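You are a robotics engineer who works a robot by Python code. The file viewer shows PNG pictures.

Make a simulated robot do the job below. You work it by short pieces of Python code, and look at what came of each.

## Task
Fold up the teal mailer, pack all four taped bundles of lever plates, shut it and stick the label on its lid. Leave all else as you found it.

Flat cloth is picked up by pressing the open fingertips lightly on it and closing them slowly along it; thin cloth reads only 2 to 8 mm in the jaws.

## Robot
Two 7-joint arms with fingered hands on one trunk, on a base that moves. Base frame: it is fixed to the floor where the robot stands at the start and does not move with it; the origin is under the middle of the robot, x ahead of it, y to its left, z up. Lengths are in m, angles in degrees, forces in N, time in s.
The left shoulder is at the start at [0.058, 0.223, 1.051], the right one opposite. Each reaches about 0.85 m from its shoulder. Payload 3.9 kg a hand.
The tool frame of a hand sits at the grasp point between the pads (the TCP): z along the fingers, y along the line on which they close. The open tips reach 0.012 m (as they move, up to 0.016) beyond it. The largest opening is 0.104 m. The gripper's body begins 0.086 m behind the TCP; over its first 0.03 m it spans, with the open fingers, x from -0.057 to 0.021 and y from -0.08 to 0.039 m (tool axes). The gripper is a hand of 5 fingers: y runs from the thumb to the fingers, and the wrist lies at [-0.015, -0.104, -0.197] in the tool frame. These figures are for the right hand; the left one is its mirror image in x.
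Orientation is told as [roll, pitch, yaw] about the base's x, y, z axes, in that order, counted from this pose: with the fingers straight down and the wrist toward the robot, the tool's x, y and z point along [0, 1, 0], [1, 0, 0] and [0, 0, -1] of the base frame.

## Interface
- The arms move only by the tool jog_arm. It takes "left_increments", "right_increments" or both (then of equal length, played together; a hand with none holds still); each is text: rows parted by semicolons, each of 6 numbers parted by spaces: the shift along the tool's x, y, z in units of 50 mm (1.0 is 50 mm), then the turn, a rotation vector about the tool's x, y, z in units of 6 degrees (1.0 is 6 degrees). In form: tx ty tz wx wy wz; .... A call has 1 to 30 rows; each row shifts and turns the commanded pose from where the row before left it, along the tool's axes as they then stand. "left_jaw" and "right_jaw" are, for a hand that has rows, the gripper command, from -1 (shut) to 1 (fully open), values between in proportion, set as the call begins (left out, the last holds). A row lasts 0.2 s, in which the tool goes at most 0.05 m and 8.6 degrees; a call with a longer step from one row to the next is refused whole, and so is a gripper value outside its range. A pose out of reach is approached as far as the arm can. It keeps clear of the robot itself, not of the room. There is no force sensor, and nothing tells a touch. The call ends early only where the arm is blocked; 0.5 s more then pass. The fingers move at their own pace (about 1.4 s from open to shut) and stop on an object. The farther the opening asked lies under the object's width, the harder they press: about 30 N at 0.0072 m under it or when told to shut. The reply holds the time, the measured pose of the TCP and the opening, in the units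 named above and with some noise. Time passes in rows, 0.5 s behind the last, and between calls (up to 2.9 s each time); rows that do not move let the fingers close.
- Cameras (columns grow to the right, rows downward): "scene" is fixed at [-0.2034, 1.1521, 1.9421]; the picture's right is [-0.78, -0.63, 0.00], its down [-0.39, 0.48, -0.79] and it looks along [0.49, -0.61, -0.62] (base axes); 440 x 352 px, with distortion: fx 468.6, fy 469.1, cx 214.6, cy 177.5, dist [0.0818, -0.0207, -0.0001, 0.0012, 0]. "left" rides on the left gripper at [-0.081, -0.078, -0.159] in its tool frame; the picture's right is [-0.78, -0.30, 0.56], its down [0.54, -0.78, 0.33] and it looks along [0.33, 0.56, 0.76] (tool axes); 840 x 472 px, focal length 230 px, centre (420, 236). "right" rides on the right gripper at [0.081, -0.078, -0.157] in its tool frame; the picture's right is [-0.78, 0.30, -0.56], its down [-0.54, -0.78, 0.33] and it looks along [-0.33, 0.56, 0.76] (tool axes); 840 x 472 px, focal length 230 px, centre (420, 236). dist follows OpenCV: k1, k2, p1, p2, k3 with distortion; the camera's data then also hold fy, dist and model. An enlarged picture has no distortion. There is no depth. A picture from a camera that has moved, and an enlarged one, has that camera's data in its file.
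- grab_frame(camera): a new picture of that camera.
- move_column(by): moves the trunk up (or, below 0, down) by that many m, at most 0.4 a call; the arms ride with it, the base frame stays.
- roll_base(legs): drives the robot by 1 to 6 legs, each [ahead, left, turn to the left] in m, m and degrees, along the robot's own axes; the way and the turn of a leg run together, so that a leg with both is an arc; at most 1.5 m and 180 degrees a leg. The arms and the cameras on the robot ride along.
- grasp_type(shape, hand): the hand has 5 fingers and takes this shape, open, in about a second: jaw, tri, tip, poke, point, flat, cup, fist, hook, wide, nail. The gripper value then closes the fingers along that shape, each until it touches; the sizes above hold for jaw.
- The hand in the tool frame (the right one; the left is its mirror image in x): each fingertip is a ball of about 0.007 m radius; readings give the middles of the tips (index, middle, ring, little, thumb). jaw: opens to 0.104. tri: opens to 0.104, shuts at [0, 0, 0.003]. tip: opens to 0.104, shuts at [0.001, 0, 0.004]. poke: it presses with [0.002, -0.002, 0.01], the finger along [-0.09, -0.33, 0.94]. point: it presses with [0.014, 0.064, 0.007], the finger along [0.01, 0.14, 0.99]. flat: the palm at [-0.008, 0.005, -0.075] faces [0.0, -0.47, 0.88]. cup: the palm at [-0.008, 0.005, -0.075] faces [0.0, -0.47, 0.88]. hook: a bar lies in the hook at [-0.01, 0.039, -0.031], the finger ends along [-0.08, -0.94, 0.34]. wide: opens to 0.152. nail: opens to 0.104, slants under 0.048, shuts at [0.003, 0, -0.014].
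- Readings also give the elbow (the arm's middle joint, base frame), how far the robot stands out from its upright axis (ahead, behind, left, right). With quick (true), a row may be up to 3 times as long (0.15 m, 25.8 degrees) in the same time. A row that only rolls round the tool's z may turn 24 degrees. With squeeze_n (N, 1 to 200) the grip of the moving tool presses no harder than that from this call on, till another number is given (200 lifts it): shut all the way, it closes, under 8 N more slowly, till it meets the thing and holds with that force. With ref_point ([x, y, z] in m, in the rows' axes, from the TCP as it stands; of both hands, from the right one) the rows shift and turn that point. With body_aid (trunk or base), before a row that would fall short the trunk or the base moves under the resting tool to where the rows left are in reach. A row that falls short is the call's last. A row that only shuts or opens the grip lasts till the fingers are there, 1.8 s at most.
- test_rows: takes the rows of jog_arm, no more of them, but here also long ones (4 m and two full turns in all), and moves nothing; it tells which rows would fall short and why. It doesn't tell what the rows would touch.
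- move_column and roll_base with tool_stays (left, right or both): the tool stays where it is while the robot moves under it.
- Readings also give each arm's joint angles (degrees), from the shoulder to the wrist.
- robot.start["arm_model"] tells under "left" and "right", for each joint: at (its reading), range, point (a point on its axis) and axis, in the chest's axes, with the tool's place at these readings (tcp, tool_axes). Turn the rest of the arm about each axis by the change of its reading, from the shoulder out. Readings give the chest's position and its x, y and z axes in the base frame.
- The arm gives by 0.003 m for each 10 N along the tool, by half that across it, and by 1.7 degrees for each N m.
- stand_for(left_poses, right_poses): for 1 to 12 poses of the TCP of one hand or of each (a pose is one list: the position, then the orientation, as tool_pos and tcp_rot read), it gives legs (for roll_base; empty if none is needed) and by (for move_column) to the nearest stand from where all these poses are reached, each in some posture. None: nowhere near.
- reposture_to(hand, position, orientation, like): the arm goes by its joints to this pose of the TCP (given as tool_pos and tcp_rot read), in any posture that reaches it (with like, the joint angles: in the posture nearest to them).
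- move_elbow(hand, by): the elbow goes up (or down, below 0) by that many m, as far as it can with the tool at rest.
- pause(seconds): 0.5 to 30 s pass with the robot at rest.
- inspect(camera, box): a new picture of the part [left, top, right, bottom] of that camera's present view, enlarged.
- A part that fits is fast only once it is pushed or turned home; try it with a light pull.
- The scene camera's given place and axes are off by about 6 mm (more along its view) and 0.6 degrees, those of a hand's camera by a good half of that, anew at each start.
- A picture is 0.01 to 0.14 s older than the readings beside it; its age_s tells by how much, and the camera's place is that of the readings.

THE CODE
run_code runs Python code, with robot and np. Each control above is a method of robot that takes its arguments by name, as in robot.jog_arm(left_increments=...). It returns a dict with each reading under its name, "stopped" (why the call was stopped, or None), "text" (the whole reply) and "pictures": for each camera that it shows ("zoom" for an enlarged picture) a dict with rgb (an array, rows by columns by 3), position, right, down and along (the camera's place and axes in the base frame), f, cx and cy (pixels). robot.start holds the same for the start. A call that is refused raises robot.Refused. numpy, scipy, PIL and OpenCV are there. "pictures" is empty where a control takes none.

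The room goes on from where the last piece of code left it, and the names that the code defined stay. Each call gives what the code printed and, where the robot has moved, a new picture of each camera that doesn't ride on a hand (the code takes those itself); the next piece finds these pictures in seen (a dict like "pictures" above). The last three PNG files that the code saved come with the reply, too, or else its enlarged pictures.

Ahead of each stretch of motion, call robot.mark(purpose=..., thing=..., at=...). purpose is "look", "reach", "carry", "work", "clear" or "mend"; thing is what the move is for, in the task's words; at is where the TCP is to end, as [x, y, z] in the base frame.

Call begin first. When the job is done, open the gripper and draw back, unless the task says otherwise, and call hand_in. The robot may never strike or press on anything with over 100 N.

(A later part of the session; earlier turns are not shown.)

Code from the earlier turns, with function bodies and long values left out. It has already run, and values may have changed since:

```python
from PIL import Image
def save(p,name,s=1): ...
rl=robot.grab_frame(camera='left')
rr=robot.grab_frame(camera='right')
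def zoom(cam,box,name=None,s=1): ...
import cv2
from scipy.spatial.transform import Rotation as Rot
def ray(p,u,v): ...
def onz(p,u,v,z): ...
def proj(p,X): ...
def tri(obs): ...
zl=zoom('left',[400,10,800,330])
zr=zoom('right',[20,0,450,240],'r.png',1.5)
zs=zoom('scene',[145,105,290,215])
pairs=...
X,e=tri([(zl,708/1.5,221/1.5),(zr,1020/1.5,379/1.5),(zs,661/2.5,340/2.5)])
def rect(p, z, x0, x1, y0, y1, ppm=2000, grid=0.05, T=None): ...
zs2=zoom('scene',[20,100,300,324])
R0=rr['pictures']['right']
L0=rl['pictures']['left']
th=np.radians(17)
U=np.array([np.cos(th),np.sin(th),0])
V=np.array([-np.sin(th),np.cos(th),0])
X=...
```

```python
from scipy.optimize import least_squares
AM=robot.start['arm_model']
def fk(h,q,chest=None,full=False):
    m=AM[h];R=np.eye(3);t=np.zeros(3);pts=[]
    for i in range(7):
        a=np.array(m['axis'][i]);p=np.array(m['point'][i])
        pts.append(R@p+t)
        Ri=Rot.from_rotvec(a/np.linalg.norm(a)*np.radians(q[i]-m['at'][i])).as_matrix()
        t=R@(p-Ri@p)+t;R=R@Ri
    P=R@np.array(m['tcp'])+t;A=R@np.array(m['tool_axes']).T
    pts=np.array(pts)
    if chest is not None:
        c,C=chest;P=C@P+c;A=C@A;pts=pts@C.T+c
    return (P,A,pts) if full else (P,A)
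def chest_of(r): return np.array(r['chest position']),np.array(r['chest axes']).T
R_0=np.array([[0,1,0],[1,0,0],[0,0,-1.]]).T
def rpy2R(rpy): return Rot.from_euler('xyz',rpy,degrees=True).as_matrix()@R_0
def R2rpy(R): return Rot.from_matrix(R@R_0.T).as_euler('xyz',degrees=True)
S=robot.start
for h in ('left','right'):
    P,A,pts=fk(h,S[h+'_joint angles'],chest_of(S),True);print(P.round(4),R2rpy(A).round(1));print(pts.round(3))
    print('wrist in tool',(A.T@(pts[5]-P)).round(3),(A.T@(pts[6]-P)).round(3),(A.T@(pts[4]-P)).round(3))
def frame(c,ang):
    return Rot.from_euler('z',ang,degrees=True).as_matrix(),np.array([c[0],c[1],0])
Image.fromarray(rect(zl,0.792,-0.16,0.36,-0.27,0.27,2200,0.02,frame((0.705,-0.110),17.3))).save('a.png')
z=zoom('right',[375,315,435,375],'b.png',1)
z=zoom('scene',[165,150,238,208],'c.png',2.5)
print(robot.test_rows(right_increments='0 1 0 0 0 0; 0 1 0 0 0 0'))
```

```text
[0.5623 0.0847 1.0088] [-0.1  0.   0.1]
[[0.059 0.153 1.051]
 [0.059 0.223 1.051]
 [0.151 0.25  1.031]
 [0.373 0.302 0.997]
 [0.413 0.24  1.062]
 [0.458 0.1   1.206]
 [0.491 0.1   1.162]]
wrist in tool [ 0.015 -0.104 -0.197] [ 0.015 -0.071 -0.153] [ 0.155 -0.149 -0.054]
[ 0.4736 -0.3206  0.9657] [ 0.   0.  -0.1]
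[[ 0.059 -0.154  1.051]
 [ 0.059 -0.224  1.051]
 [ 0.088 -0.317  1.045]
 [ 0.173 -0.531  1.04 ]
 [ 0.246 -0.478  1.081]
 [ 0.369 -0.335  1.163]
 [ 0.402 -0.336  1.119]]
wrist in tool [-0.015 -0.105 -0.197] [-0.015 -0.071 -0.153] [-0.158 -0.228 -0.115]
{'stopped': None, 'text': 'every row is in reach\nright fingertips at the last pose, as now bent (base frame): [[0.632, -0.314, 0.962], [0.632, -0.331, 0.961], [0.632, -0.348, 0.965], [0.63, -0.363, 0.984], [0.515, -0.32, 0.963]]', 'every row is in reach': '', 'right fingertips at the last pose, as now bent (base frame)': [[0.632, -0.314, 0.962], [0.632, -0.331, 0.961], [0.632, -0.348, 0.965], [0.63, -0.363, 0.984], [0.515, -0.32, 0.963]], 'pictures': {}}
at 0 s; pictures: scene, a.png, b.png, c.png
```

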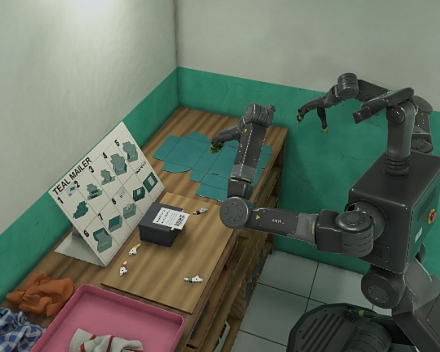

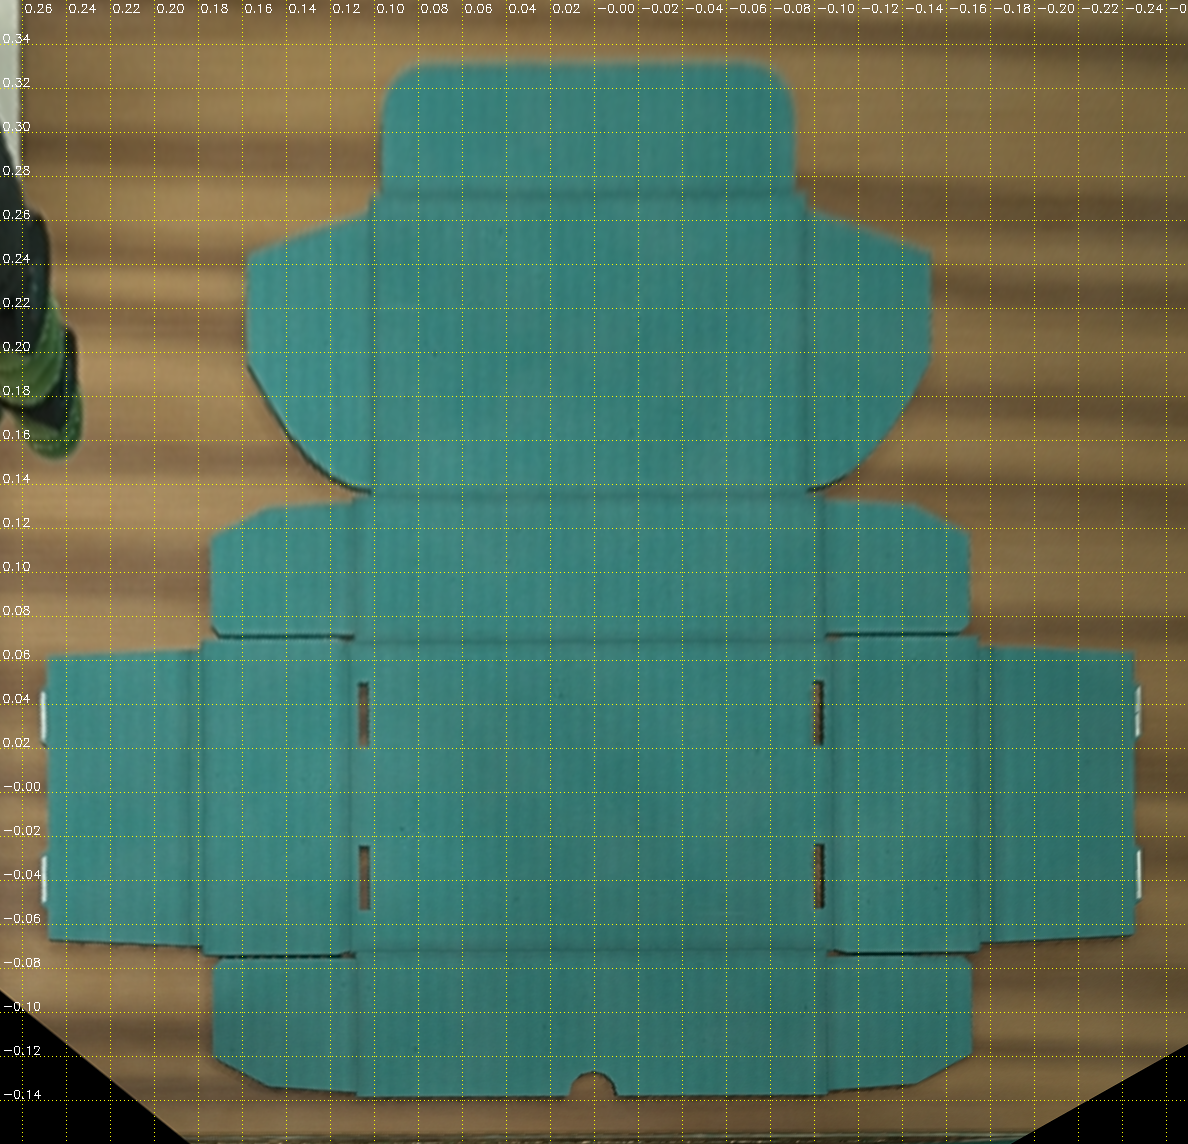

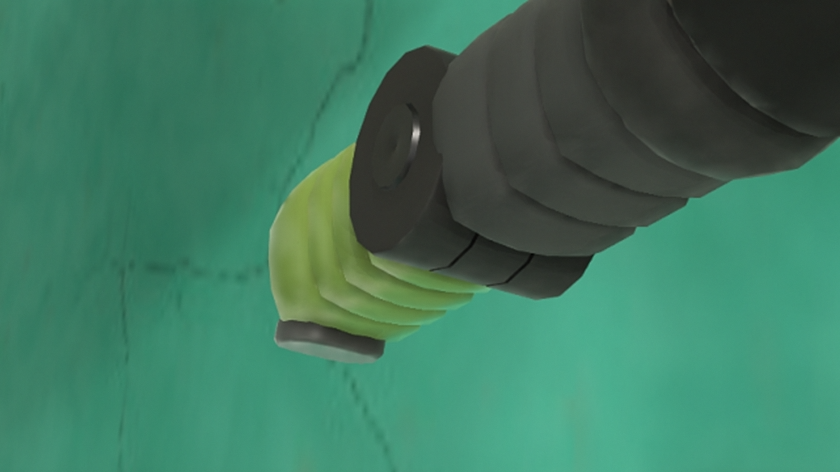

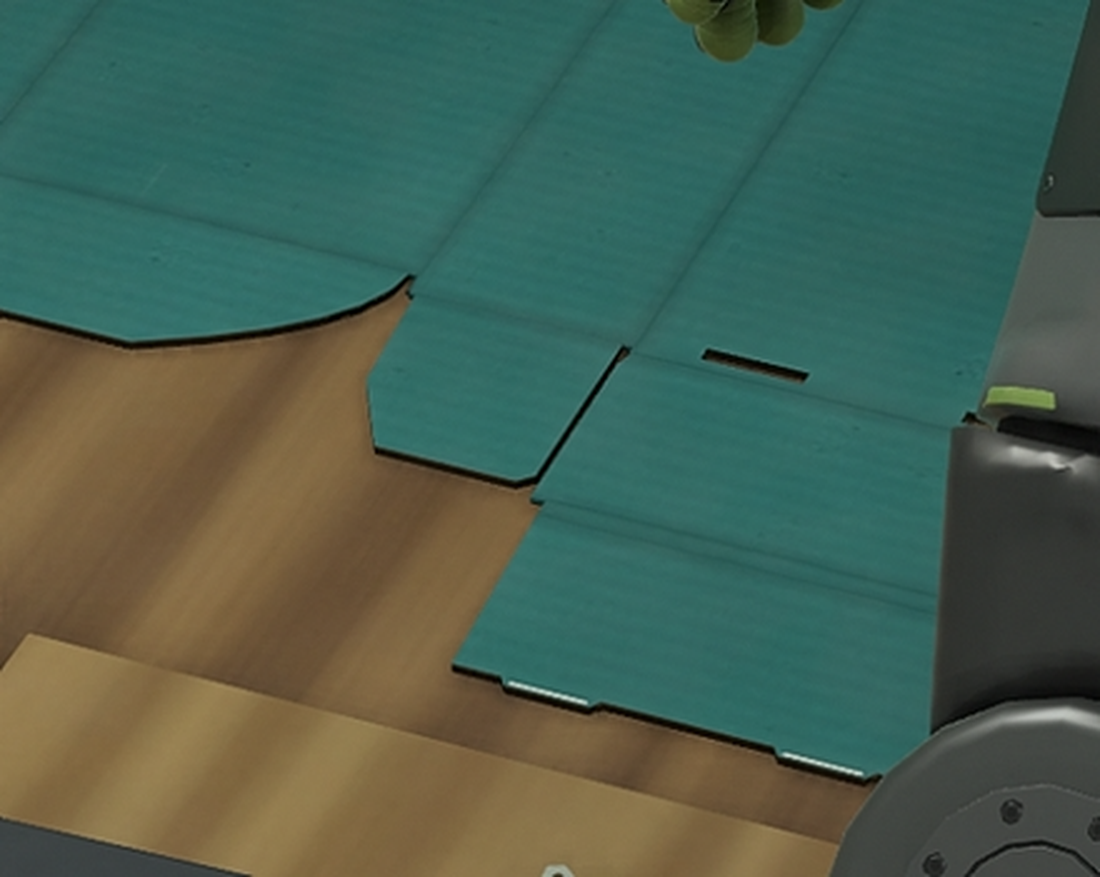

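```python
ZT=0.790
BOX={'c':np.array([0.708,-0.1115,ZT]),'ang':17.3}
def Rz(a): return Rot.from_euler('z',a,degrees=True).as_matrix()
def Ry(a): return Rot.from_euler('y',a,degrees=True).as_matrix()
def Rx(a): return Rot.from_euler('x',a,degrees=True).as_matrix()
def B2W(p): return np.asarray(p,float)@Rz(BOX['ang']).T+BOX['c']
def W2B(p): return (np.asarray(p,float)-BOX['c'])@Rz(BOX['ang'])
def ori(yaw,tilt=0,roll=0):
    # box-frame yaw; tilt>0: fingers point away from the wrist side; roll>0: fingers point to the hand's left
    return Rz(BOX['ang']+yaw)@Ry(-tilt)@Rx(roll)@R_0
def pose(p,yaw,tilt=0,roll=0,ref=(0,0,0)):
    R=ori(yaw,tilt,roll);return B2W(p)-R@np.array(ref,float),R
def ik_all(h,P,R,chest,n=40):
    m=AM[h];lo,hi=np.array(m['range']).T;out=[]
    rng=np.random.default_rng(0)
    for k in range(n):
        q0=np.clip(np.array(m['at'])+rng.normal(0,35,7),lo+1,hi-1)
        def f(q):
            p,A=fk(h,q,chest);return np.r_[(p-P)*5,Rot.from_matrix(A@R.T).as_rotvec()]
        s=least_squares(f,q0,bounds=(lo,hi),max_nfev=60)
        if s.cost<1e-5: out.append(s.x)
    return out
TH=(0,-0.03,0)
cands={'L1':('left',pose((0.17,0.15,0.008),-45,30,0,TH)),'L2':('left',pose((0.03,0.09,0.10),-60,0,0,TH)),'L3':('left',pose((0,0.25,0.008),-90,30,0,TH)),
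'L4':('left',pose((-0.01,0.105,0.03),-90)),'L5':('left',pose((0,0.06,0.012),-45)),'L6':('left',pose((-0.138,0.05,0.008),-20,30,0,TH)),
'R1':('right',pose((0,-0.06,0.012),45)),'R2':('right',pose((0,-0.11,0.008),90,30,0,TH)),'R3':('right',pose((-0.01,0.035,0.03),90)),'R4':('right',pose((-0.138,-0.05,0.008),20,30,0,TH))}
lp=[list(np.r_[P,R2rpy(R)]) for k,(h,(P,R)) in cands.items() if h=='left']
rp=[list(np.r_[P,R2rpy(R)]) for k,(h,(P,R)) in cands.items() if h=='right']
print(robot.stand_for(left_poses=[[float(x) for x in p] for p in lp],right_poses=[[float(x) for x in p] for p in rp])['text'])
for dx,zz,pt in ((0.15,1.06,9.7),(0.15,1.2,3)):
    ch=(np.array([0.0215+dx,0,zz]),Ry(pt));print('---',dx,zz)
    for k,(h,(P,R)) in cands.items():
        sols=ik_all(h,P,R,ch,14)
        if not sols: print(k,'none');continue
        m=AM[h];lo,hi=np.array(m['range']).T
        mar=[np.minimum(q-lo,hi-q).min() for q in sols];b=sols[int(np.argmax(mar))]
        E=np.array([fk(h,q,ch,True)[2][3] for q in sols])
        print(k,len(sols),'margin',round(max(mar)),b.round(),'elbow v',(E@V).min().round(2),(E@V).max().round(2),'z',E[:,2].min().round(2),E[:,2].max().round(2))
```

```text
legs: [[0.15, 0.075, 0.0]]
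by: -0.1
--- 0.15 1.06
L1 6 margin 57 [ 83.  34. -86.  83.  26. -27.  57.] elbow v 0.16 0.23 z 0.83 1.04
L2 14 margin 42 [105.  19. -91.  85.  78. -57.  28.] elbow v 0.04 0.15 z 0.89 1.08
L3 11 margin 39 [ 69.  58. -73. 105. 124. -32. -58.] elbow v 0.13 0.36 z 0.76 1.02
L4 14 margin 50 [ 95.  27. -90.  93.  91. -52.  -9.] elbow v 0.09 0.19 z 0.84 1.1
L5 13 margin 40 [ 94.  17. -93.  95.  53. -65.  59.] elbow v 0.06 0.13 z 0.83 1.02
L6 10 margin 12 [  46.   -3.  -75.  113.  -30. -103.   63.] elbow v 0.02 0.06 z 0.75 1.0
R1 6 margin 58 [ 88.  46. -83.  86.  99. -55. -28.] elbow v -0.56 -0.51 z 0.94 1.17
R2 10 margin 12 [  85.   25.  -76.   24.  141. -103. -106.] elbow v -0.48 -0.46 z 0.96 1.0
R3 7 margin 42 [ 95.  30. -89.  74. 121. -73. -70.] elbow v -0.5 -0.4 z 0.88 1.12
R4 6 margin 14 [ 111.   75. -130.  130.  -17.  -19.   98.] elbow v -0.6 -0.58 z 0.95 1.06
--- 0.15 1.2
L1 8 margin 49 [ 66.  26. -95.  66. -17. -15.  98.] elbow v 0.15 0.2 z 0.94 1.06
L2 12 margin 41 [ 79.  18. -89.  82.  61. -51.  28.] elbow v -0.02 0.14 z 0.96 1.14
L3 10 margin 55 [ 60.  50. -92.  89. -20.  25.  75.] elbow v 0.29 0.33 z 0.99 1.14
L4 9 margin 47 [ 68.  24. -85.  84.  78. -46. -17.] elbow v 0.11 0.18 z 0.93 1.11
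L5 12 margin 37 [ 66.  14. -90.  85.  34. -57.  56.] elbow v 0.08 0.13 z 0.92 1.12
L6 10 margin 25 [ 30.   2. -81.  97. -39. -85.  79.] elbow v 0.0 0.1 z 0.88 1.08
R1 3 margin 63 [ 60.  40. -72.  75.  89. -49. -39.] elbow v -0.54 -0.52 z 1.05 1.13
R2 none
R3 4 margin 46 [ 70.  25. -82.  64. 109. -69. -80.] elbow v -0.48 -0.46 z 1.07 1.17
R4 8 margin 32 [  60.   66. -106.  112.  -59.  -23.  125.] elbow v -0.59 -0.52 z 0.99 1.15
at 0 s; pictures: scene
```

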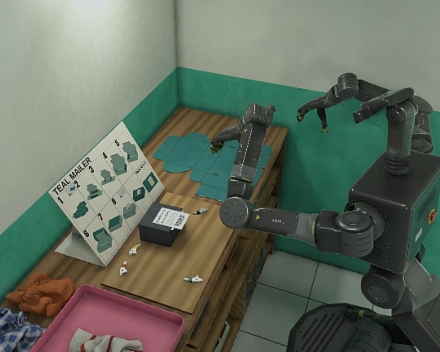

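```python
for i in range(4):
    r=robot.grab_frame(camera='right');p=r['pictures']['right'];print([k for k in r.keys()],p['position'],p['along'])
print({k:v for k,v in S['pictures']['scene'].items() if k!='rgb'})
print([m for m in dir(robot) if not m.startswith('_')])
```

```text
['stopped', 'text', 'taken', 'pictures'] [ 0.3976 -0.2405  1.1227] [ 0.5554 -0.3336 -0.7617]
['stopped', 'text', 'taken', 'pictures'] [ 0.3976 -0.2405  1.1227] [ 0.5554 -0.3336 -0.7617]
['stopped', 'text', 'taken', 'pictures'] [ 0.3976 -0.2405  1.1227] [ 0.5554 -0.3336 -0.7617]
['stopped', 'text', 'taken', 'pictures'] [ 0.3976 -0.2405  1.1227] [ 0.5554 -0.3336 -0.7617]
{'position': array([-0.2034,  1.1521,  1.9421]), 'right': array([-0.779, -0.627,  0.   ]), 'down': array([-0.388 ,  0.4821, -0.7855]), 'along': array([ 0.4925, -0.6119, -0.6188]), 'f': 468.6, 'cx': 214.6, 'cy': 177.5, 'fy': 469.1, 'dist': array([ 0.0818, -0.0207, -0.0001,  0.0012,  0.    ]), 'model': 'radial', 'age_s': 0.021}
['Refused', 'start']
at 0 s; pictures: none, as the robot has not moved
```

```python
from scipy.spatial.transform import Slerp
np.set_printoptions(suppress=True,precision=4,linewidth=160)
LAST=dict(S); LOG=[]
def meas(h,r=None):
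    r=r or LAST; return np.array(r[h+'_tool_pos']),rpy2R(r[h+'_tcp_rot'])
CMD={h:meas(h) for h in ('left','right')}
def sync(h): CMD[h]=meas(h)
def upd(r):
    for k,v in r.items():
        if k not in('pictures',): LAST[k]=v
    LOG.append({k:v for k,v in r.items() if k!='pictures'})
def status(hs=('left','right')):
    for h in hs:
        P,R=meas(h);Pc,Rc=CMD[h]
        e=Rot.from_matrix(R@Rc.T).as_rotvec(degrees=True)
        E=np.array(LAST[h+'_elbow'])
        print(h,'box',W2B(P).round(4),'err mm',(Rz(BOX['ang']).T@(P-Pc)*1000).round(1),'deg',(Rz(BOX['ang']).T@e).round(1),'w',LAST[h+'_gripper_width'],LAST[h+'_shape'],'q',LAST[h+'_joint angles'],'elbow u,v,z',round(E@U,2),round(E@V,2),E[2])
    print('stopped',LAST['stopped'],'t',LAST['time_s'],'base',LAST['robot x, y, heading'],'chest',LAST['chest position'])
def tips(h):
    P,R=meas(h);return W2B(np.array(LAST[h+'_fingertips'])@R.T+P)
def seg(A,Bp,v=0.035,w=7.0,n=None,ref=(0,0,0)):
    (P0,R0_),(P1,R1)=A,Bp;ref=np.array(ref,float)
    ang=np.degrees(Rot.from_matrix(R0_.T@R1).magnitude())
    n=n or max(1,int(np.ceil(max(np.linalg.norm(P1-P0)/v,ang/w)-1e-6)))
    sl=Slerp([0,1],Rot.from_matrix([R0_,R1]));Q0=P0+R0_@ref;Q1=P1+R1@ref
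    out=[]
    for i in range(1,n+1):
        R=sl(i/n).as_matrix();out.append((Q0+(Q1-Q0)*i/n-R@ref,R))
    return out
def path(h,wps,v=0.035,w=7.0,ref=(0,0,0),start=None):
    cur=start or CMD[h];out=[]
    for wp in wps:
        vv=wp[2] if len(wp)>2 else v
        out+=seg(cur,wp[:2],vv,w,ref=ref);cur=wp[:2]
    return out
def rows(cur,poses):
    out=[]
    for P,R in poses:
        t=cur[1].T@(P-cur[0])/0.05;wv=Rot.from_matrix(cur[1].T@R).as_rotvec(degrees=True)/6
        out.append(' '.join('%.5f'%x for x in np.r_[t,wv]));cur=(P,R)
    return '; '.join(out)
def pad(L,Rr):
    n=max(len(L or []),len(Rr or []))
    f=lambda x:None if not x else list(x)+[x[-1]]*(n-len(x))
    return f(L),f(Rr),n
def test(L=None,Rr=None):
    L,Rr,n=pad(L,Rr)
    if n>30:
        idx=np.unique(np.linspace(0,n-1,30).round().astype(int))
        L=L and [L[i] for i in idx];Rr=Rr and [Rr[i] for i in idx]
    kw={}
    if L: kw['left_increments']=rows(CMD['left'],L)
    if Rr: kw['right_increments']=rows(CMD['right'],Rr)
    t=robot.test_rows(**kw)['text'];t='\n'.join(l for l in t.split('\n') if 'fingertips at' not in l);print('TEST:',t);return 'every row is in reach' in t
def jaw(wd): return float(np.clip(2*wd/0.104-1,-1,1))
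def run(L=None,Rr=None,lj=None,rj=None,quiet=False,**extra):
    L,Rr,n=pad(L,Rr)
    for i in range(0,n,30):
        kw=dict(extra)
        if L:
            kw['left_increments']=rows(CMD['left'],L[i:i+30])
            if lj is not None and i==0: kw['left_jaw']=lj
        if Rr:
            kw['right_increments']=rows(CMD['right'],Rr[i:i+30])
            if rj is not None and i==0: kw['right_jaw']=rj
        r=robot.jog_arm(**kw);upd(r)
        if L: CMD['left']=L[i:i+30][-1]
        if Rr: CMD['right']=Rr[i:i+30][-1]
        if r['stopped']:
            print('STOPPED',r['text']);break
    if not quiet: status([h for h,x in (('left',L),('right',Rr)) if x])
    return r
def mark(purpose,thing,P): robot.mark(purpose=purpose,thing=thing,at=[round(float(x),3) for x in P])
def shot(cam,name=None,s=1):
    p=robot.grab_frame(camera=cam)['pictures'][cam]
    if name: save(p,name,s)
    return p
# right hand: in toward the blank (base then rides 0.13 ahead)
Rt=(np.array([0.55,-0.19,0.93]),ori(25,10))
Lt=(np.array([0.56,0.10,0.97]),ori(-40,20))
RP=path('right',[Rt]);LP=path('left',[Lt]);print(len(RP),len(LP));test(LP,RP)
```

```text
7 5
TEST: every row is in reach
at 0 s; pictures: scene
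```

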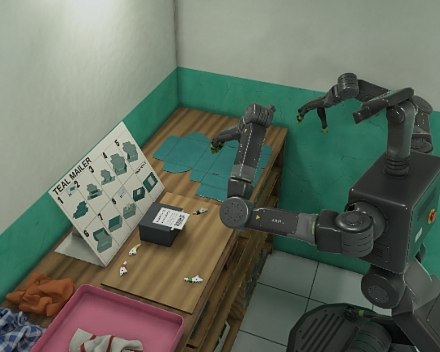

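```python
mark('reach','teal mailer',[0.615,-0.26,0.964])
r=robot.roll_base(legs=[[0.14,0.06,0]]);upd(r);sync('left');sync('right');status()
r=robot.grasp_type(shape='nail',hand='left');upd(r);print(r['text'])
L1=shot('left','l.png');R1=shot('right','r.png')
```

```text
left box [0.0706 0.2476 0.217 ] err mm [0. 0. 0.] deg [0. 0. 0.] w 0.1038 jaw q [87.2, 16.4, -42.6, 97.7, 41.5, -115.4, 49.0] elbow u,v,z 0.6 0.2 0.9991
right box [-0.1359 -0.113   0.1741] err mm [0. 0. 0.] deg [0. 0. 0.] w 0.1039 jaw q [88.1, 72.4, -53.7, 120.5, 73.3, -87.5, 44.0] elbow u,v,z 0.16 -0.54 1.0374
stopped None t 2.1 base [0.1368, 0.0581, -0.3] chest [0.1591, 0.06, 1.0572]
time_s: 3.0
left_tool_pos: [0.7023, 0.146, 1.0065]
left_tcp_rot: [0.1, 0.3, -0.1]
left_gripper_width: 0.1033
left_shape: nail
left_fingertips: [[-0.0007, 0.058, 0.0038], [0.009, -0.0033, -0.0456], [0.0264, -0.0072, -0.0504], [0.0368, -0.0091, -0.0546], [-0.0001, -0.0585, 0.002]]
left_joint angles: [87.2, 16.4, -42.7, 97.6, 41.5, -115.3, 49.0]
left_elbow: [0.5116, 0.3629, 0.9991]
right_tool_pos: [0.6124, -0.2596, 0.9638]
right_tcp_rot: [0.2, 0.0, -0.1]
right_gripper_width: 0.1039
right_shape: jaw
right_fingertips: [[0.006, 0.0573, 0.0031], [-0.0112, 0.0588, 0.004], [-0.0283, 0.0587, -0.0003], [-0.0429, 0.0573, -0.0198], [0.0004, -0.0591, 0.0023]]
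right_joint angles: [88.1, 72.4, -53.7, 120.4, 73.3, -87.5, 44.0]
right_elbow: [0.3113, -0.4691, 1.0412]
trunk travel left (down, up): [-0.175, 0.216]
robot x, y, heading: [0.1368, 0.0581, -0.3]
stands out: [0.63, 0.424, 0.375, 0.606]
chest position: [0.1594, 0.0601, 1.0571]
chest axes: [[0.9857, -0.0013, -0.1685], [0.0016, 1.0, 0.0014], [0.1685, -0.0016, 0.9857]]
at 3 s; pictures: scene, l.png, r.png
```

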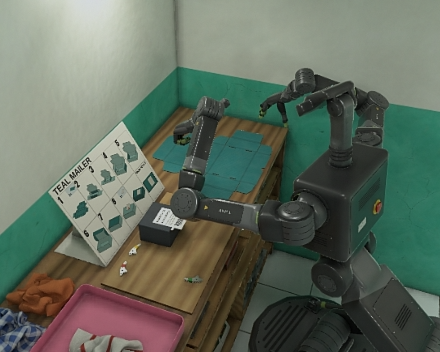

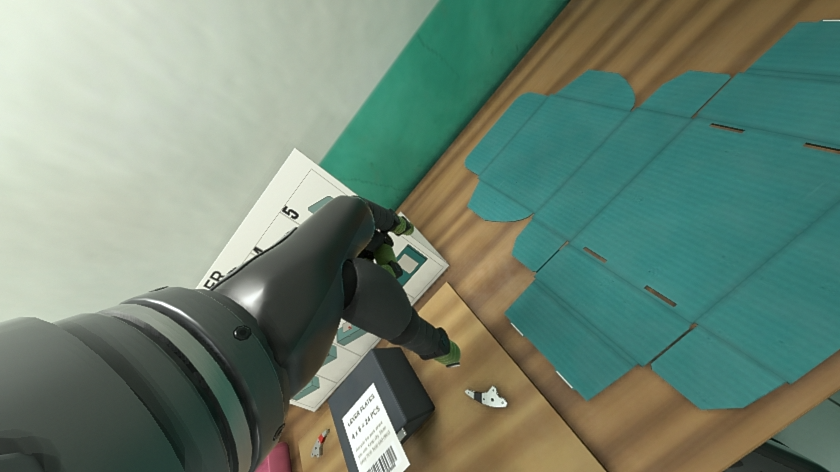

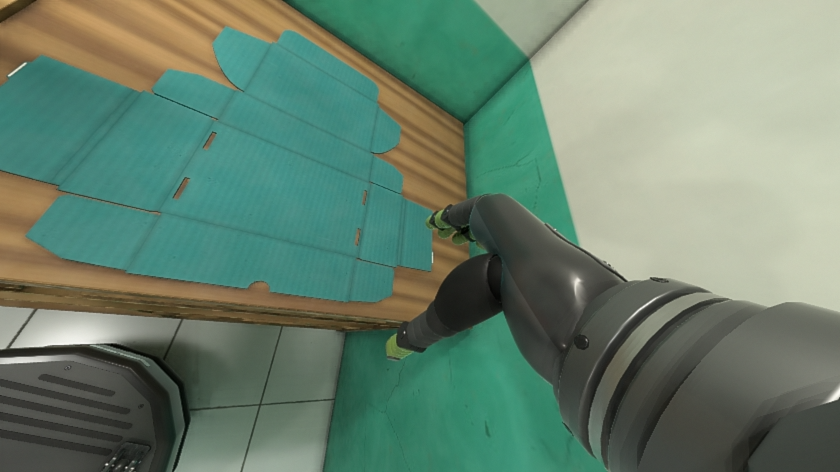

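```python
VIEWS=[('left',zl,S),('right',zr,S),('scene',zs,S)]
def keep(cam,box,name=None,s=1):
    z=zoom(cam,box,name,s);VIEWS.append((cam,z,dict(LAST)));return z
keep('left',[420,15,840,420]);keep('right',[0,15,450,310]);zs3=keep('scene',[145,110,290,215],'s.png',2.5)
Rt=pose((-0.04,-0.075,0.07),20,12)
Lt=pose((0.11,0.21,0.09),-50,15)
RP=path('right',[Rt]);LP=seg(CMD['left'],Lt,n=7);print(len(RP),len(LP))
if test(LP,RP):
    mark('reach','teal mailer',Lt[0])
    run(LP,RP,lj=jaw(0.02),rj=-1)
    print(LAST['left_fingertips'],LAST['right_fingertips'])
    L1=shot('left','l.png');R1=shot('right','r.png')
```

```text
6 7
TEST: every row is in reach
left box [0.1114 0.2103 0.0905] err mm [1.4 0.3 0.5] deg [-0.1 -0.1  0.1] w 0.0193 nail q [66.7, 27.1, -44.8, 99.6, 44.9, -70.3, 19.0] elbow u,v,z 0.56 0.27 0.905
right box [-0.0401 -0.0735  0.0722] err mm [-0.1  1.5  2.2] deg [ 0.   0.2 -0.3] w 0.0284 jaw q [71.6, 65.7, -57.7, 106.2, 81.6, -50.3, -0.8] elbow u,v,z 0.19 -0.53 0.9911
stopped None t 5.7 base [0.1368, 0.0581, -0.3] chest [0.1594, 0.0609, 1.0574]
[[-0.0033, 0.0166, -0.0143], [0.009, -0.0045, -0.0475], [0.0256, -0.0071, -0.0555], [0.0357, -0.0085, -0.0623], [-0.0028, -0.0181, -0.0142]] [[0.0058, 0.0172, 0.0042], [-0.0113, 0.0202, 0.0043], [-0.0269, 0.0199, -0.0003], [-0.0425, 0.043, -0.0121], [0.0001, -0.0251, 0.003]]
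at 6 s; pictures: scene, s.png, l.png, r.png
```

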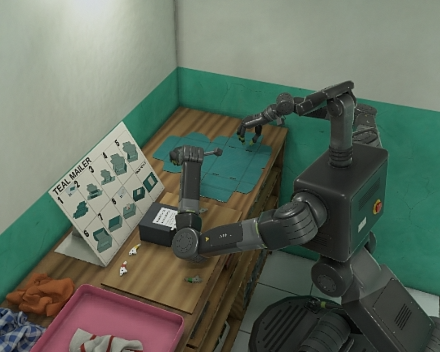

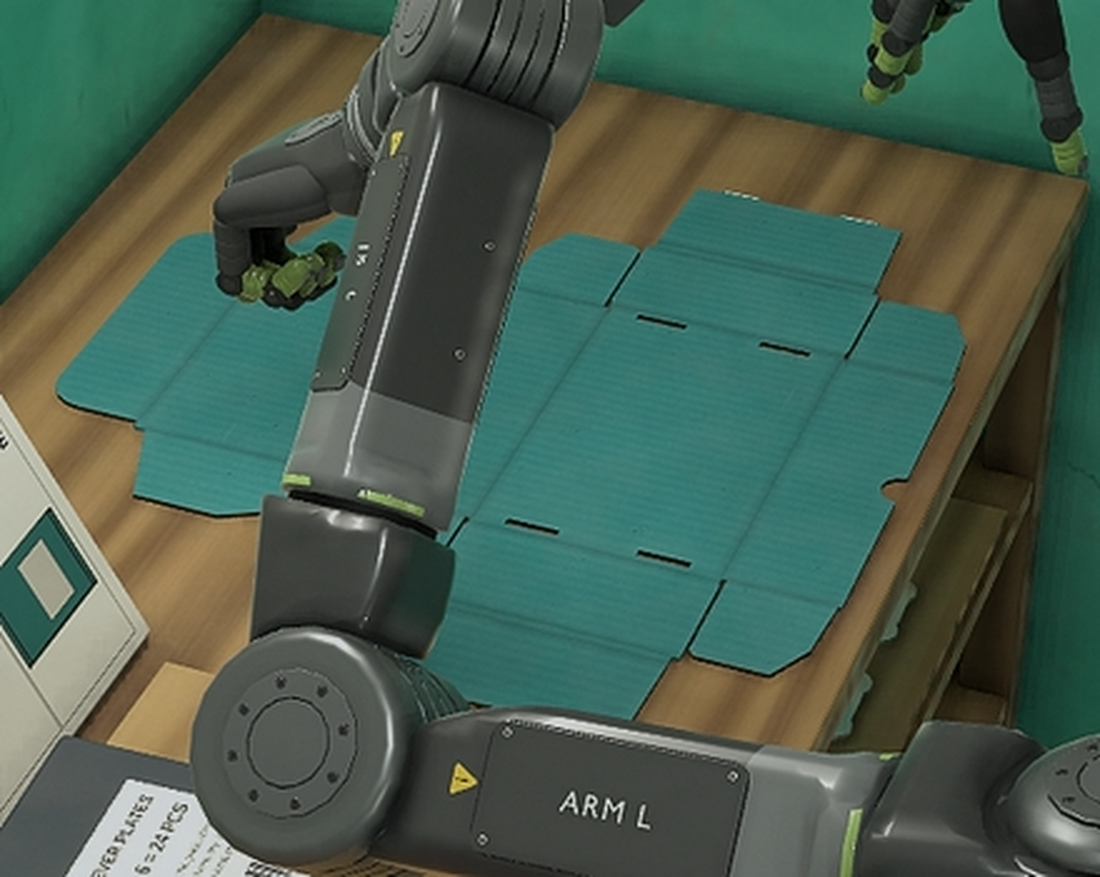

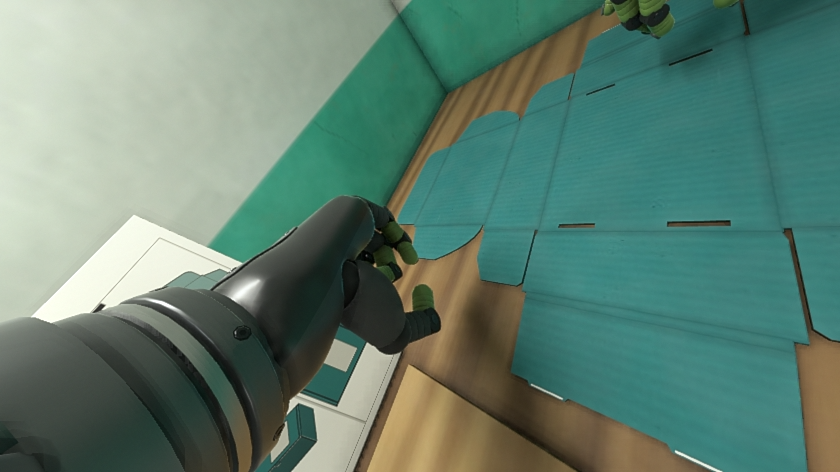

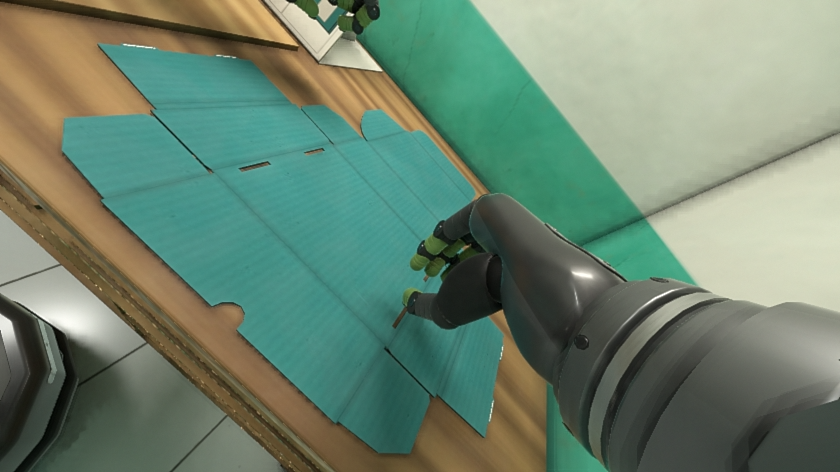

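```python
z1=zoom('left',[360,215,480,355],'a.png',1.5)
z2=zoom('right',[270,0,400,60],'b.png',1.3)
z3=zoom('scene',[160,130,233,188],'c.png',2.2)
for h,zz in (('left',z1),('left',z2),('left',z3)):
    P,R=meas(h);print(proj(zz,np.array(LAST[h+'_fingertips'])@R.T+P))
```

```text
[[382.2366 132.565 ]
 [264.8432 205.9882]
 [178.6177 249.7844]
 [116.5028 274.838 ]
 [423.9422 265.1786]]
[[ 436.9761  103.7664]
 [ 329.724  -238.3486]
 [ 328.2738 -336.1693]
 [ 329.2264 -411.9937]
 [ 225.172     6.4626]]
[[169.2776 197.7499]
 [161.4657 193.2913]
 [136.6143 193.3531]
 [121.3217 191.1273]
 [184.0673 240.539 ]]
at 7 s; pictures: a.png, b.png, c.png
```

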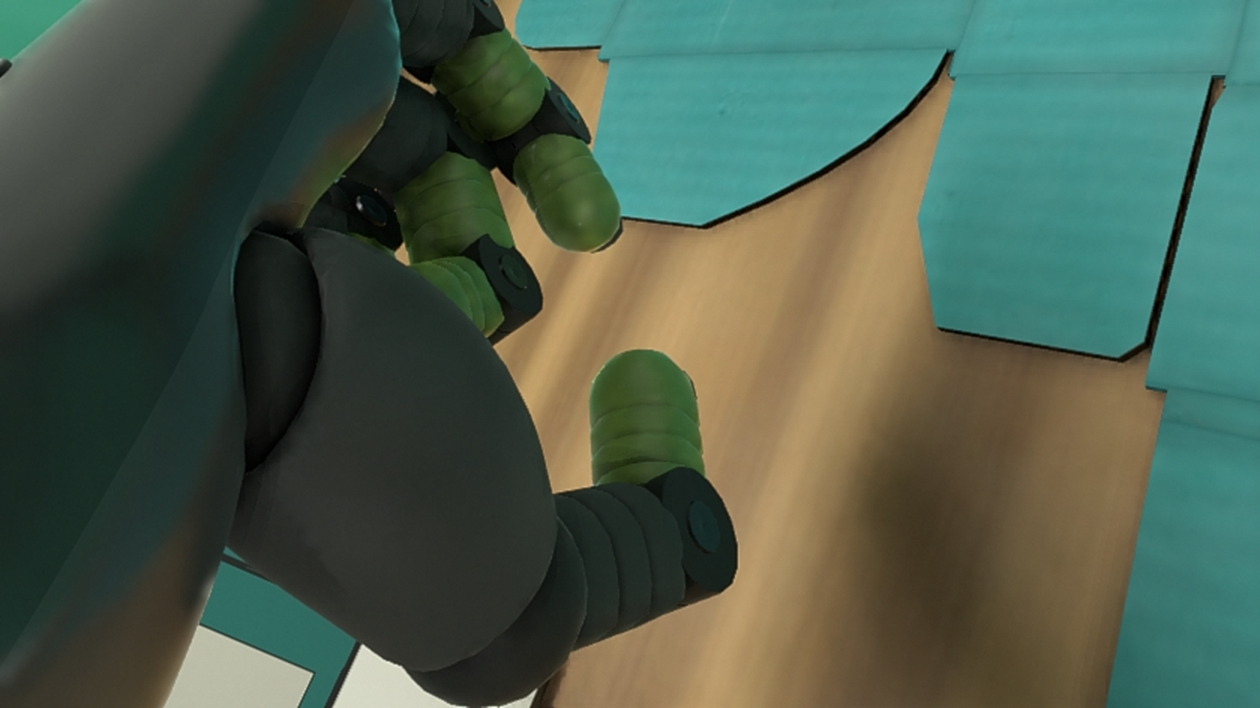

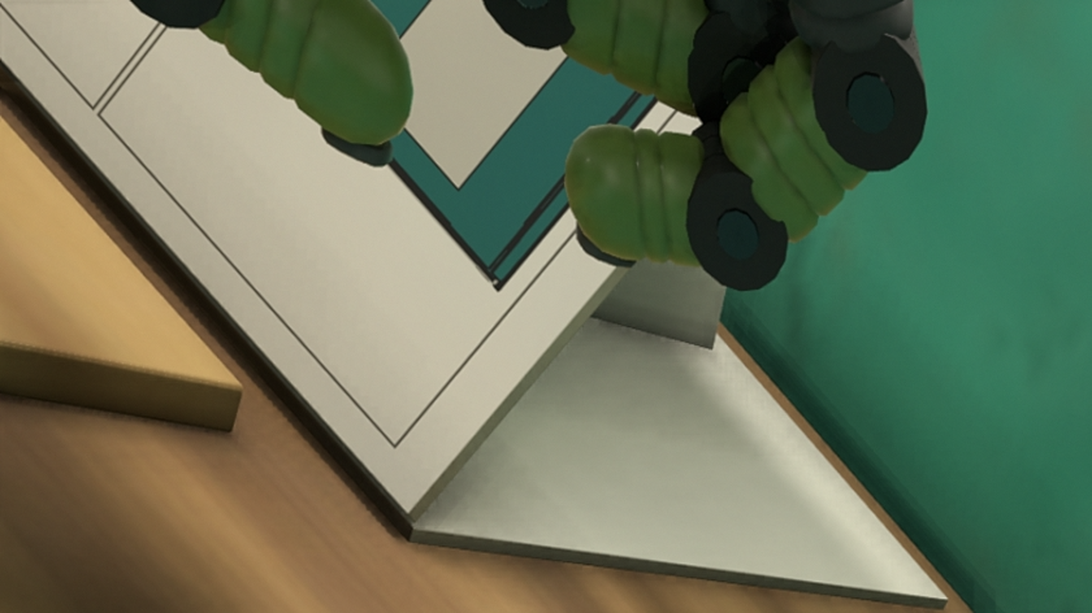

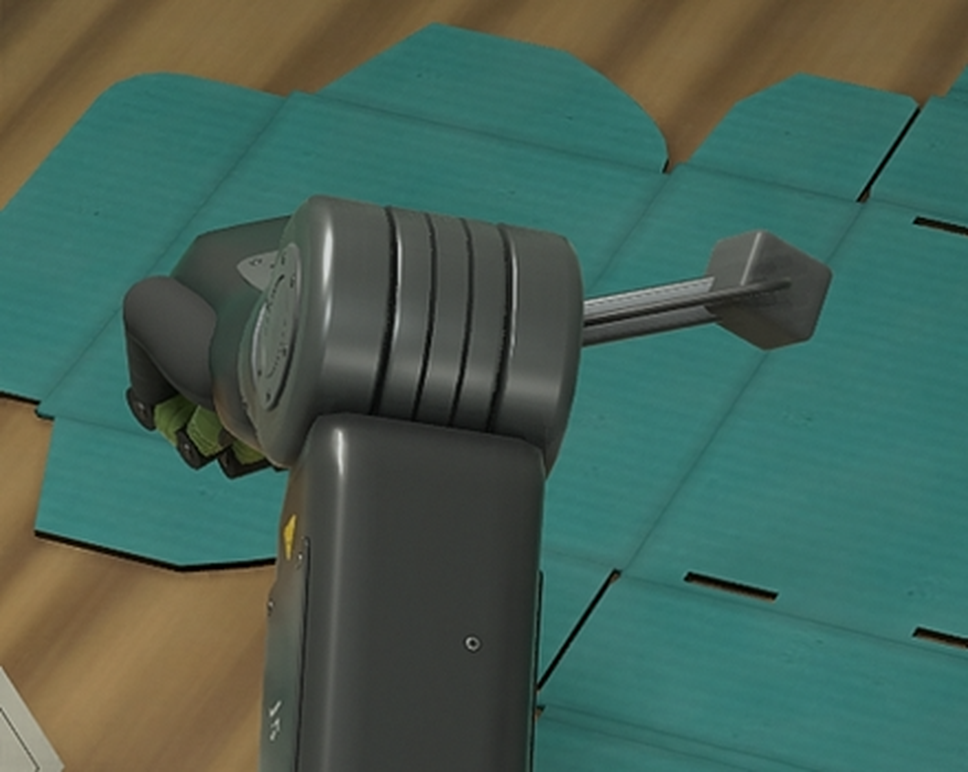

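```python
r=robot.pause(seconds=0.5);upd(r);status()
keep('left',[400,0,840,440]);keep('right',[40,20,520,460])
KP=np.array([(0.036,0.105),(-0.039,0.105),(0.037,-0.102),(-0.038,-0.102),(-0.133,0.0),(-0.067,0.248),(0.062,0.249),(0.064,-0.246),(-0.065,-0.246),
(0.07,0.111),(-0.074,0.111),(0.072,-0.106),(-0.073,-0.107),(0.07,0.175),(-0.074,0.175),(0.071,-0.172),(-0.073,-0.172),(0.137,0.103),(0.137,-0.099),(0.244,0.158),(0.245,-0.153),(0.269,0.099),(0.27,-0.094),
(-0.125,0.165),(-0.125,-0.163),(0.12,0.17),(0.122,-0.165)])
T0=frame((0.705,-0.110),17.3)
def patch(p,c,hw,z=0.792,ppm=3000):
    g=np.arange(-int(hw*ppm),int(hw*ppm)+1)/ppm
    X=np.stack([*np.meshgrid(c[0]+g,c[1]+g,indexing='ij'),np.full((len(g),len(g)),z)],-1)@T0[0].T+T0[1]
    uv=proj(p,X).astype(np.float32)
    H,W=p['rgb'].shape[:2]
    ok=uv[...,0].min()>0 and uv[...,1].min()>0 and uv[...,0].max()<W and uv[...,1].max()<H
    im=cv2.remap(p['rgb'],uv[...,0],uv[...,1],cv2.INTER_CUBIC).astype(np.float32)
    f=(im[...,0]-im[...,2])/(im.sum(-1)+30)
    return cv2.GaussianBlur(f,(0,0),1.5),ok
OBS=[]
for k,c in enumerate(KP):
    t,_=patch(zl,c,0.019)
    for i,(cam,p,rd) in enumerate(VIEWS):
        s,ok=patch(p,c,0.04)
        if not patch(p,c,0.022)[1]: continue
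        m=cv2.matchTemplate(s,t,cv2.TM_CCOEFF_NORMED);j=np.unravel_index(m.argmax(),m.shape)
        if m.max()<(0.85 if k>3 else 0.6): continue
        d=(np.array(j)-(m.shape[0]-1)/2)/3000
        X=T0[0]@np.r_[c+d,0.792]+T0[1]
        OBS.append((i,k,proj(p,X),m.max(),d))
for i in range(len(VIEWS)):
    o=[x for x in OBS if x[0]==i];print(i,VIEWS[i][0],len(o),np.median([x[4] for x in o],0).round(4) if o else None)
CAL={c:np.zeros(6) for c in('left','right','scene')}
def corr(p,cam,x=None,ex=None):
    x=CAL[cam] if x is None else x
    if ex is not None: x=x+ex
    M=np.stack([p['right'],p['down'],p['along']],1)
    q=dict(p);q['position']=p['position']+M@x[:3];M2=M@Rot.from_rotvec(x[3:]).as_matrix()
    q['right'],q['down'],q['along']=M2.T;return q
cams=['left','right','scene']
def BAres(x):
    cal=x[:18].reshape(3,6);zt=x[18];pts=x[19:19+2*len(KP)].reshape(-1,2);ex=x[19+2*len(KP):].reshape(-1,6)
    res=[];Q=[corr(p,cam,cal[cams.index(cam)],ex[i]) for i,(cam,p,rd) in enumerate(VIEWS)]
    for i,k,uv,sc,d in OBS:
        X=T0[0]@np.r_[pts[k],zt]+T0[1]
        o,dd=ray(Q[i],*uv);Y=o+dd*(zt-o[2])/dd[2]
        res+=list((Y-X)[:2]/0.0007)
    res+=list((cal[:2,:3]/0.002).ravel())+list((cal[:2,3:]/np.radians(0.25)).ravel())+list(cal[2,:3]/np.array([.004,.004,.008]))+list(cal[2,3:]/np.radians(0.4))
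    for i,(cam,p,rd) in enumerate(VIEWS):
        s=1e-2 if cam=='scene' else 1
        res+=list(ex[i,:3]/0.0004/s)+list(ex[i,3:]/np.radians(0.07)/s)
    res+=list(((pts-KP)/0.05).ravel())
    for cam,p,uv,X in TIPOBS:
        res+=list((proj(corr(p,cam,cal[cams.index(cam)]),X)-uv)/p['f']*np.linalg.norm(X-p['position'])/0.0006)
    return np.array(res)
P,R=meas('left');tp=np.array(LAST['left_fingertips'])@R.T+P
TIPOBS=[('left',z1,np.array([642,400])/1.5,tp[4]),('left',z1,np.array([576,204])/1.5,tp[0])]
x0=np.r_[np.zeros(18),0.792,KP.ravel(),np.zeros(6*len(VIEWS))]
s=least_squares(BAres,x0,loss='soft_l1',x_scale=0.001)
print(s.cost,len(OBS));cal=s.x[:18].reshape(3,6);print(cal[:,:3]*1000,np.degrees(cal[:,3:]),s.x[18])
print(np.sqrt(np.diag(np.linalg.inv(s.jac.T@s.jac)))[:21]*1000)
PTS=s.x[19:19+2*len(KP)].reshape(-1,2);print(PTS)
```

```text
left box [0.1115 0.2103 0.0905] err mm [1.5 0.3 0.5] deg [-0.1 -0.1  0.1] w 0.0193 nail q [66.8, 27.1, -44.8, 99.6, 44.9, -70.3, 19.0] elbow u,v,z 0.56 0.27 0.905
right box [-0.0403 -0.0729  0.0717] err mm [-0.3  2.1  1.7] deg [ 0.   0.2 -0.3] w 0.0 jaw q [71.5, 65.7, -57.7, 106.3, 81.5, -50.3, -0.7] elbow u,v,z 0.19 -0.53 0.9911
stopped None t 7.0 base [0.1368, 0.0581, -0.3] chest [0.1595, 0.0609, 1.0574]
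0 left 27 [0. 0.]
1 right 17 [ 0.0093 -0.007 ]
2 scene 12 [ 0.015  -0.0077]
3 left 15 [-0.0003 -0.0007]
4 right 17 [ 0.006  -0.0067]
5 scene 16 [ 0.0153 -0.0058]
6 left 17 [ 0.0023 -0.0057]
7 right 14 [0.0125 0.0028]
95.09045962291918 135
[[-0.4526 -1.5689 -3.2836]
 [-3.2573  0.2531 -7.1295]
 [ 3.3709  2.4314 -5.5398]] [[-0.0652  0.0302 -0.1328]
 [-0.1685 -0.1185 -0.0295]
 [ 0.0431  0.3345 -0.3631]] 0.8008987574675359
[0.5752 0.6145 1.2194 1.8868 1.7356 1.8512 1.0898 0.918  1.1776 1.808  1.8063 1.7687 3.7674 2.5625 4.7145 1.3283 2.0133 1.5345 1.236  0.8785 0.6197]
[[ 0.0331  0.104 ]
 [-0.0408  0.1037]
 [ 0.0345 -0.0999]
 [-0.0399 -0.1005]
 [-0.1333 -0.0004]
 [-0.0691  0.2447]
 [ 0.0579  0.246 ]
 [ 0.062  -0.2427]
 [-0.0657 -0.2431]
 [ 0.0664  0.1097]
 [-0.0756  0.1091]
 [ 0.0692 -0.1043]
 [-0.074  -0.1056]
 [ 0.0663  0.1732]
 [-0.0757  0.1727]
 [ 0.0686 -0.1697]
 [-0.074  -0.1701]
 [ 0.1328  0.1032]
 [ 0.1335 -0.0975]
 [ 0.2382  0.1568]
 [ 0.2404 -0.1503]
 [ 0.2631  0.0987]
 [ 0.2646 -0.092 ]
 [-0.1259  0.1626]
 [-0.1251 -0.1611]
 [ 0.1156  0.1684]
 [ 0.1186 -0.1627]]
at 7 s; pictures: scene, 047_zoom.png, 048_zoom.png
```

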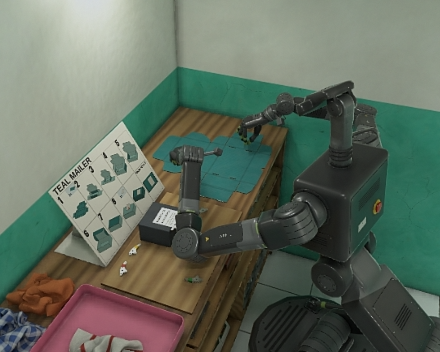

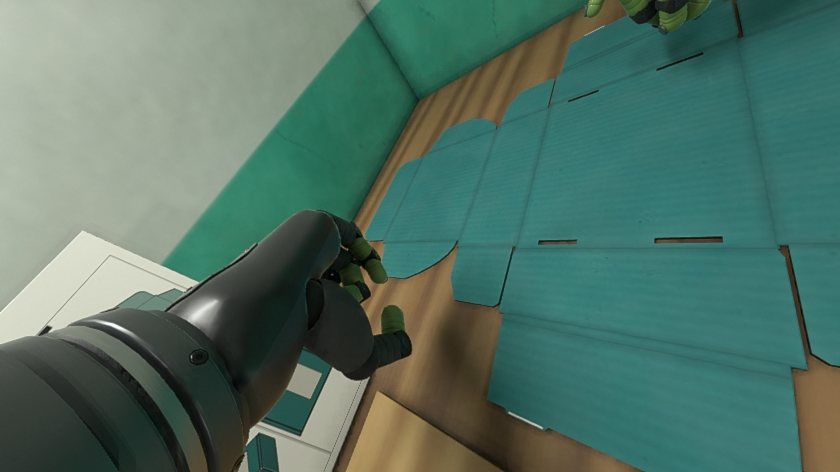

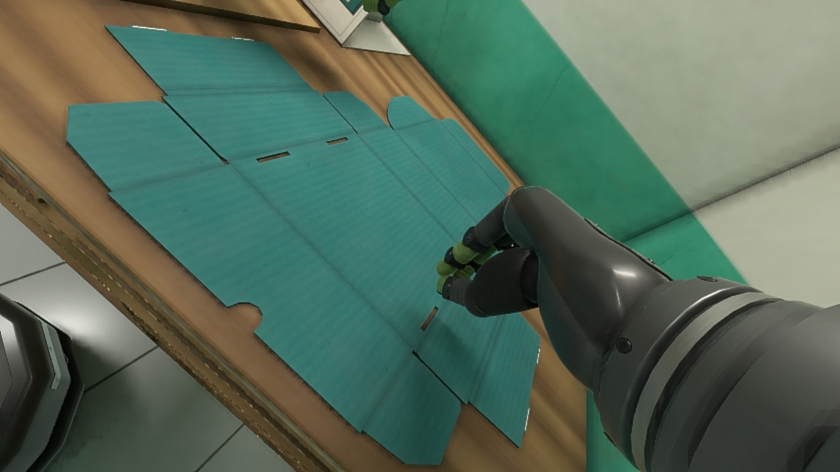

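```python
for i,c in enumerate(cams): CAL[c]=cal[i].copy()
cW=T0[0]@np.array([-0.0033,0.0018,0])+T0[1]
BOX={'c':np.array([cW[0],cW[1],0.799]),'ang':17.7};print(BOX)
def rectB(p,z,a0,a1,b0,b1,ppm=2200,grid=0.02):
    return rect(p,z,a0,a1,b0,b1,ppm,grid,(Rz(BOX['ang']),BOX['c']))
Image.fromarray(rectB(corr(VIEWS[3][1],'left'),0.002,-0.17,0.35,-0.27,0.29)).save('a.png')
P,R=meas('left')
# tool plane: image up = -z, left = -y
Tt=(R@np.array([[0,0,1],[0,-1,0],[-1,0,0]]),P)
Image.fromarray(rect(corr(z2,'right'),-0.003,-0.01,0.05,-0.05,0.05,10000,0.01,Tt)).save('b.png')
```

```text
{'c': array([ 0.7013, -0.1093,  0.799 ]), 'ang': 17.7}
at 7 s; pictures: a.png, b.png
```

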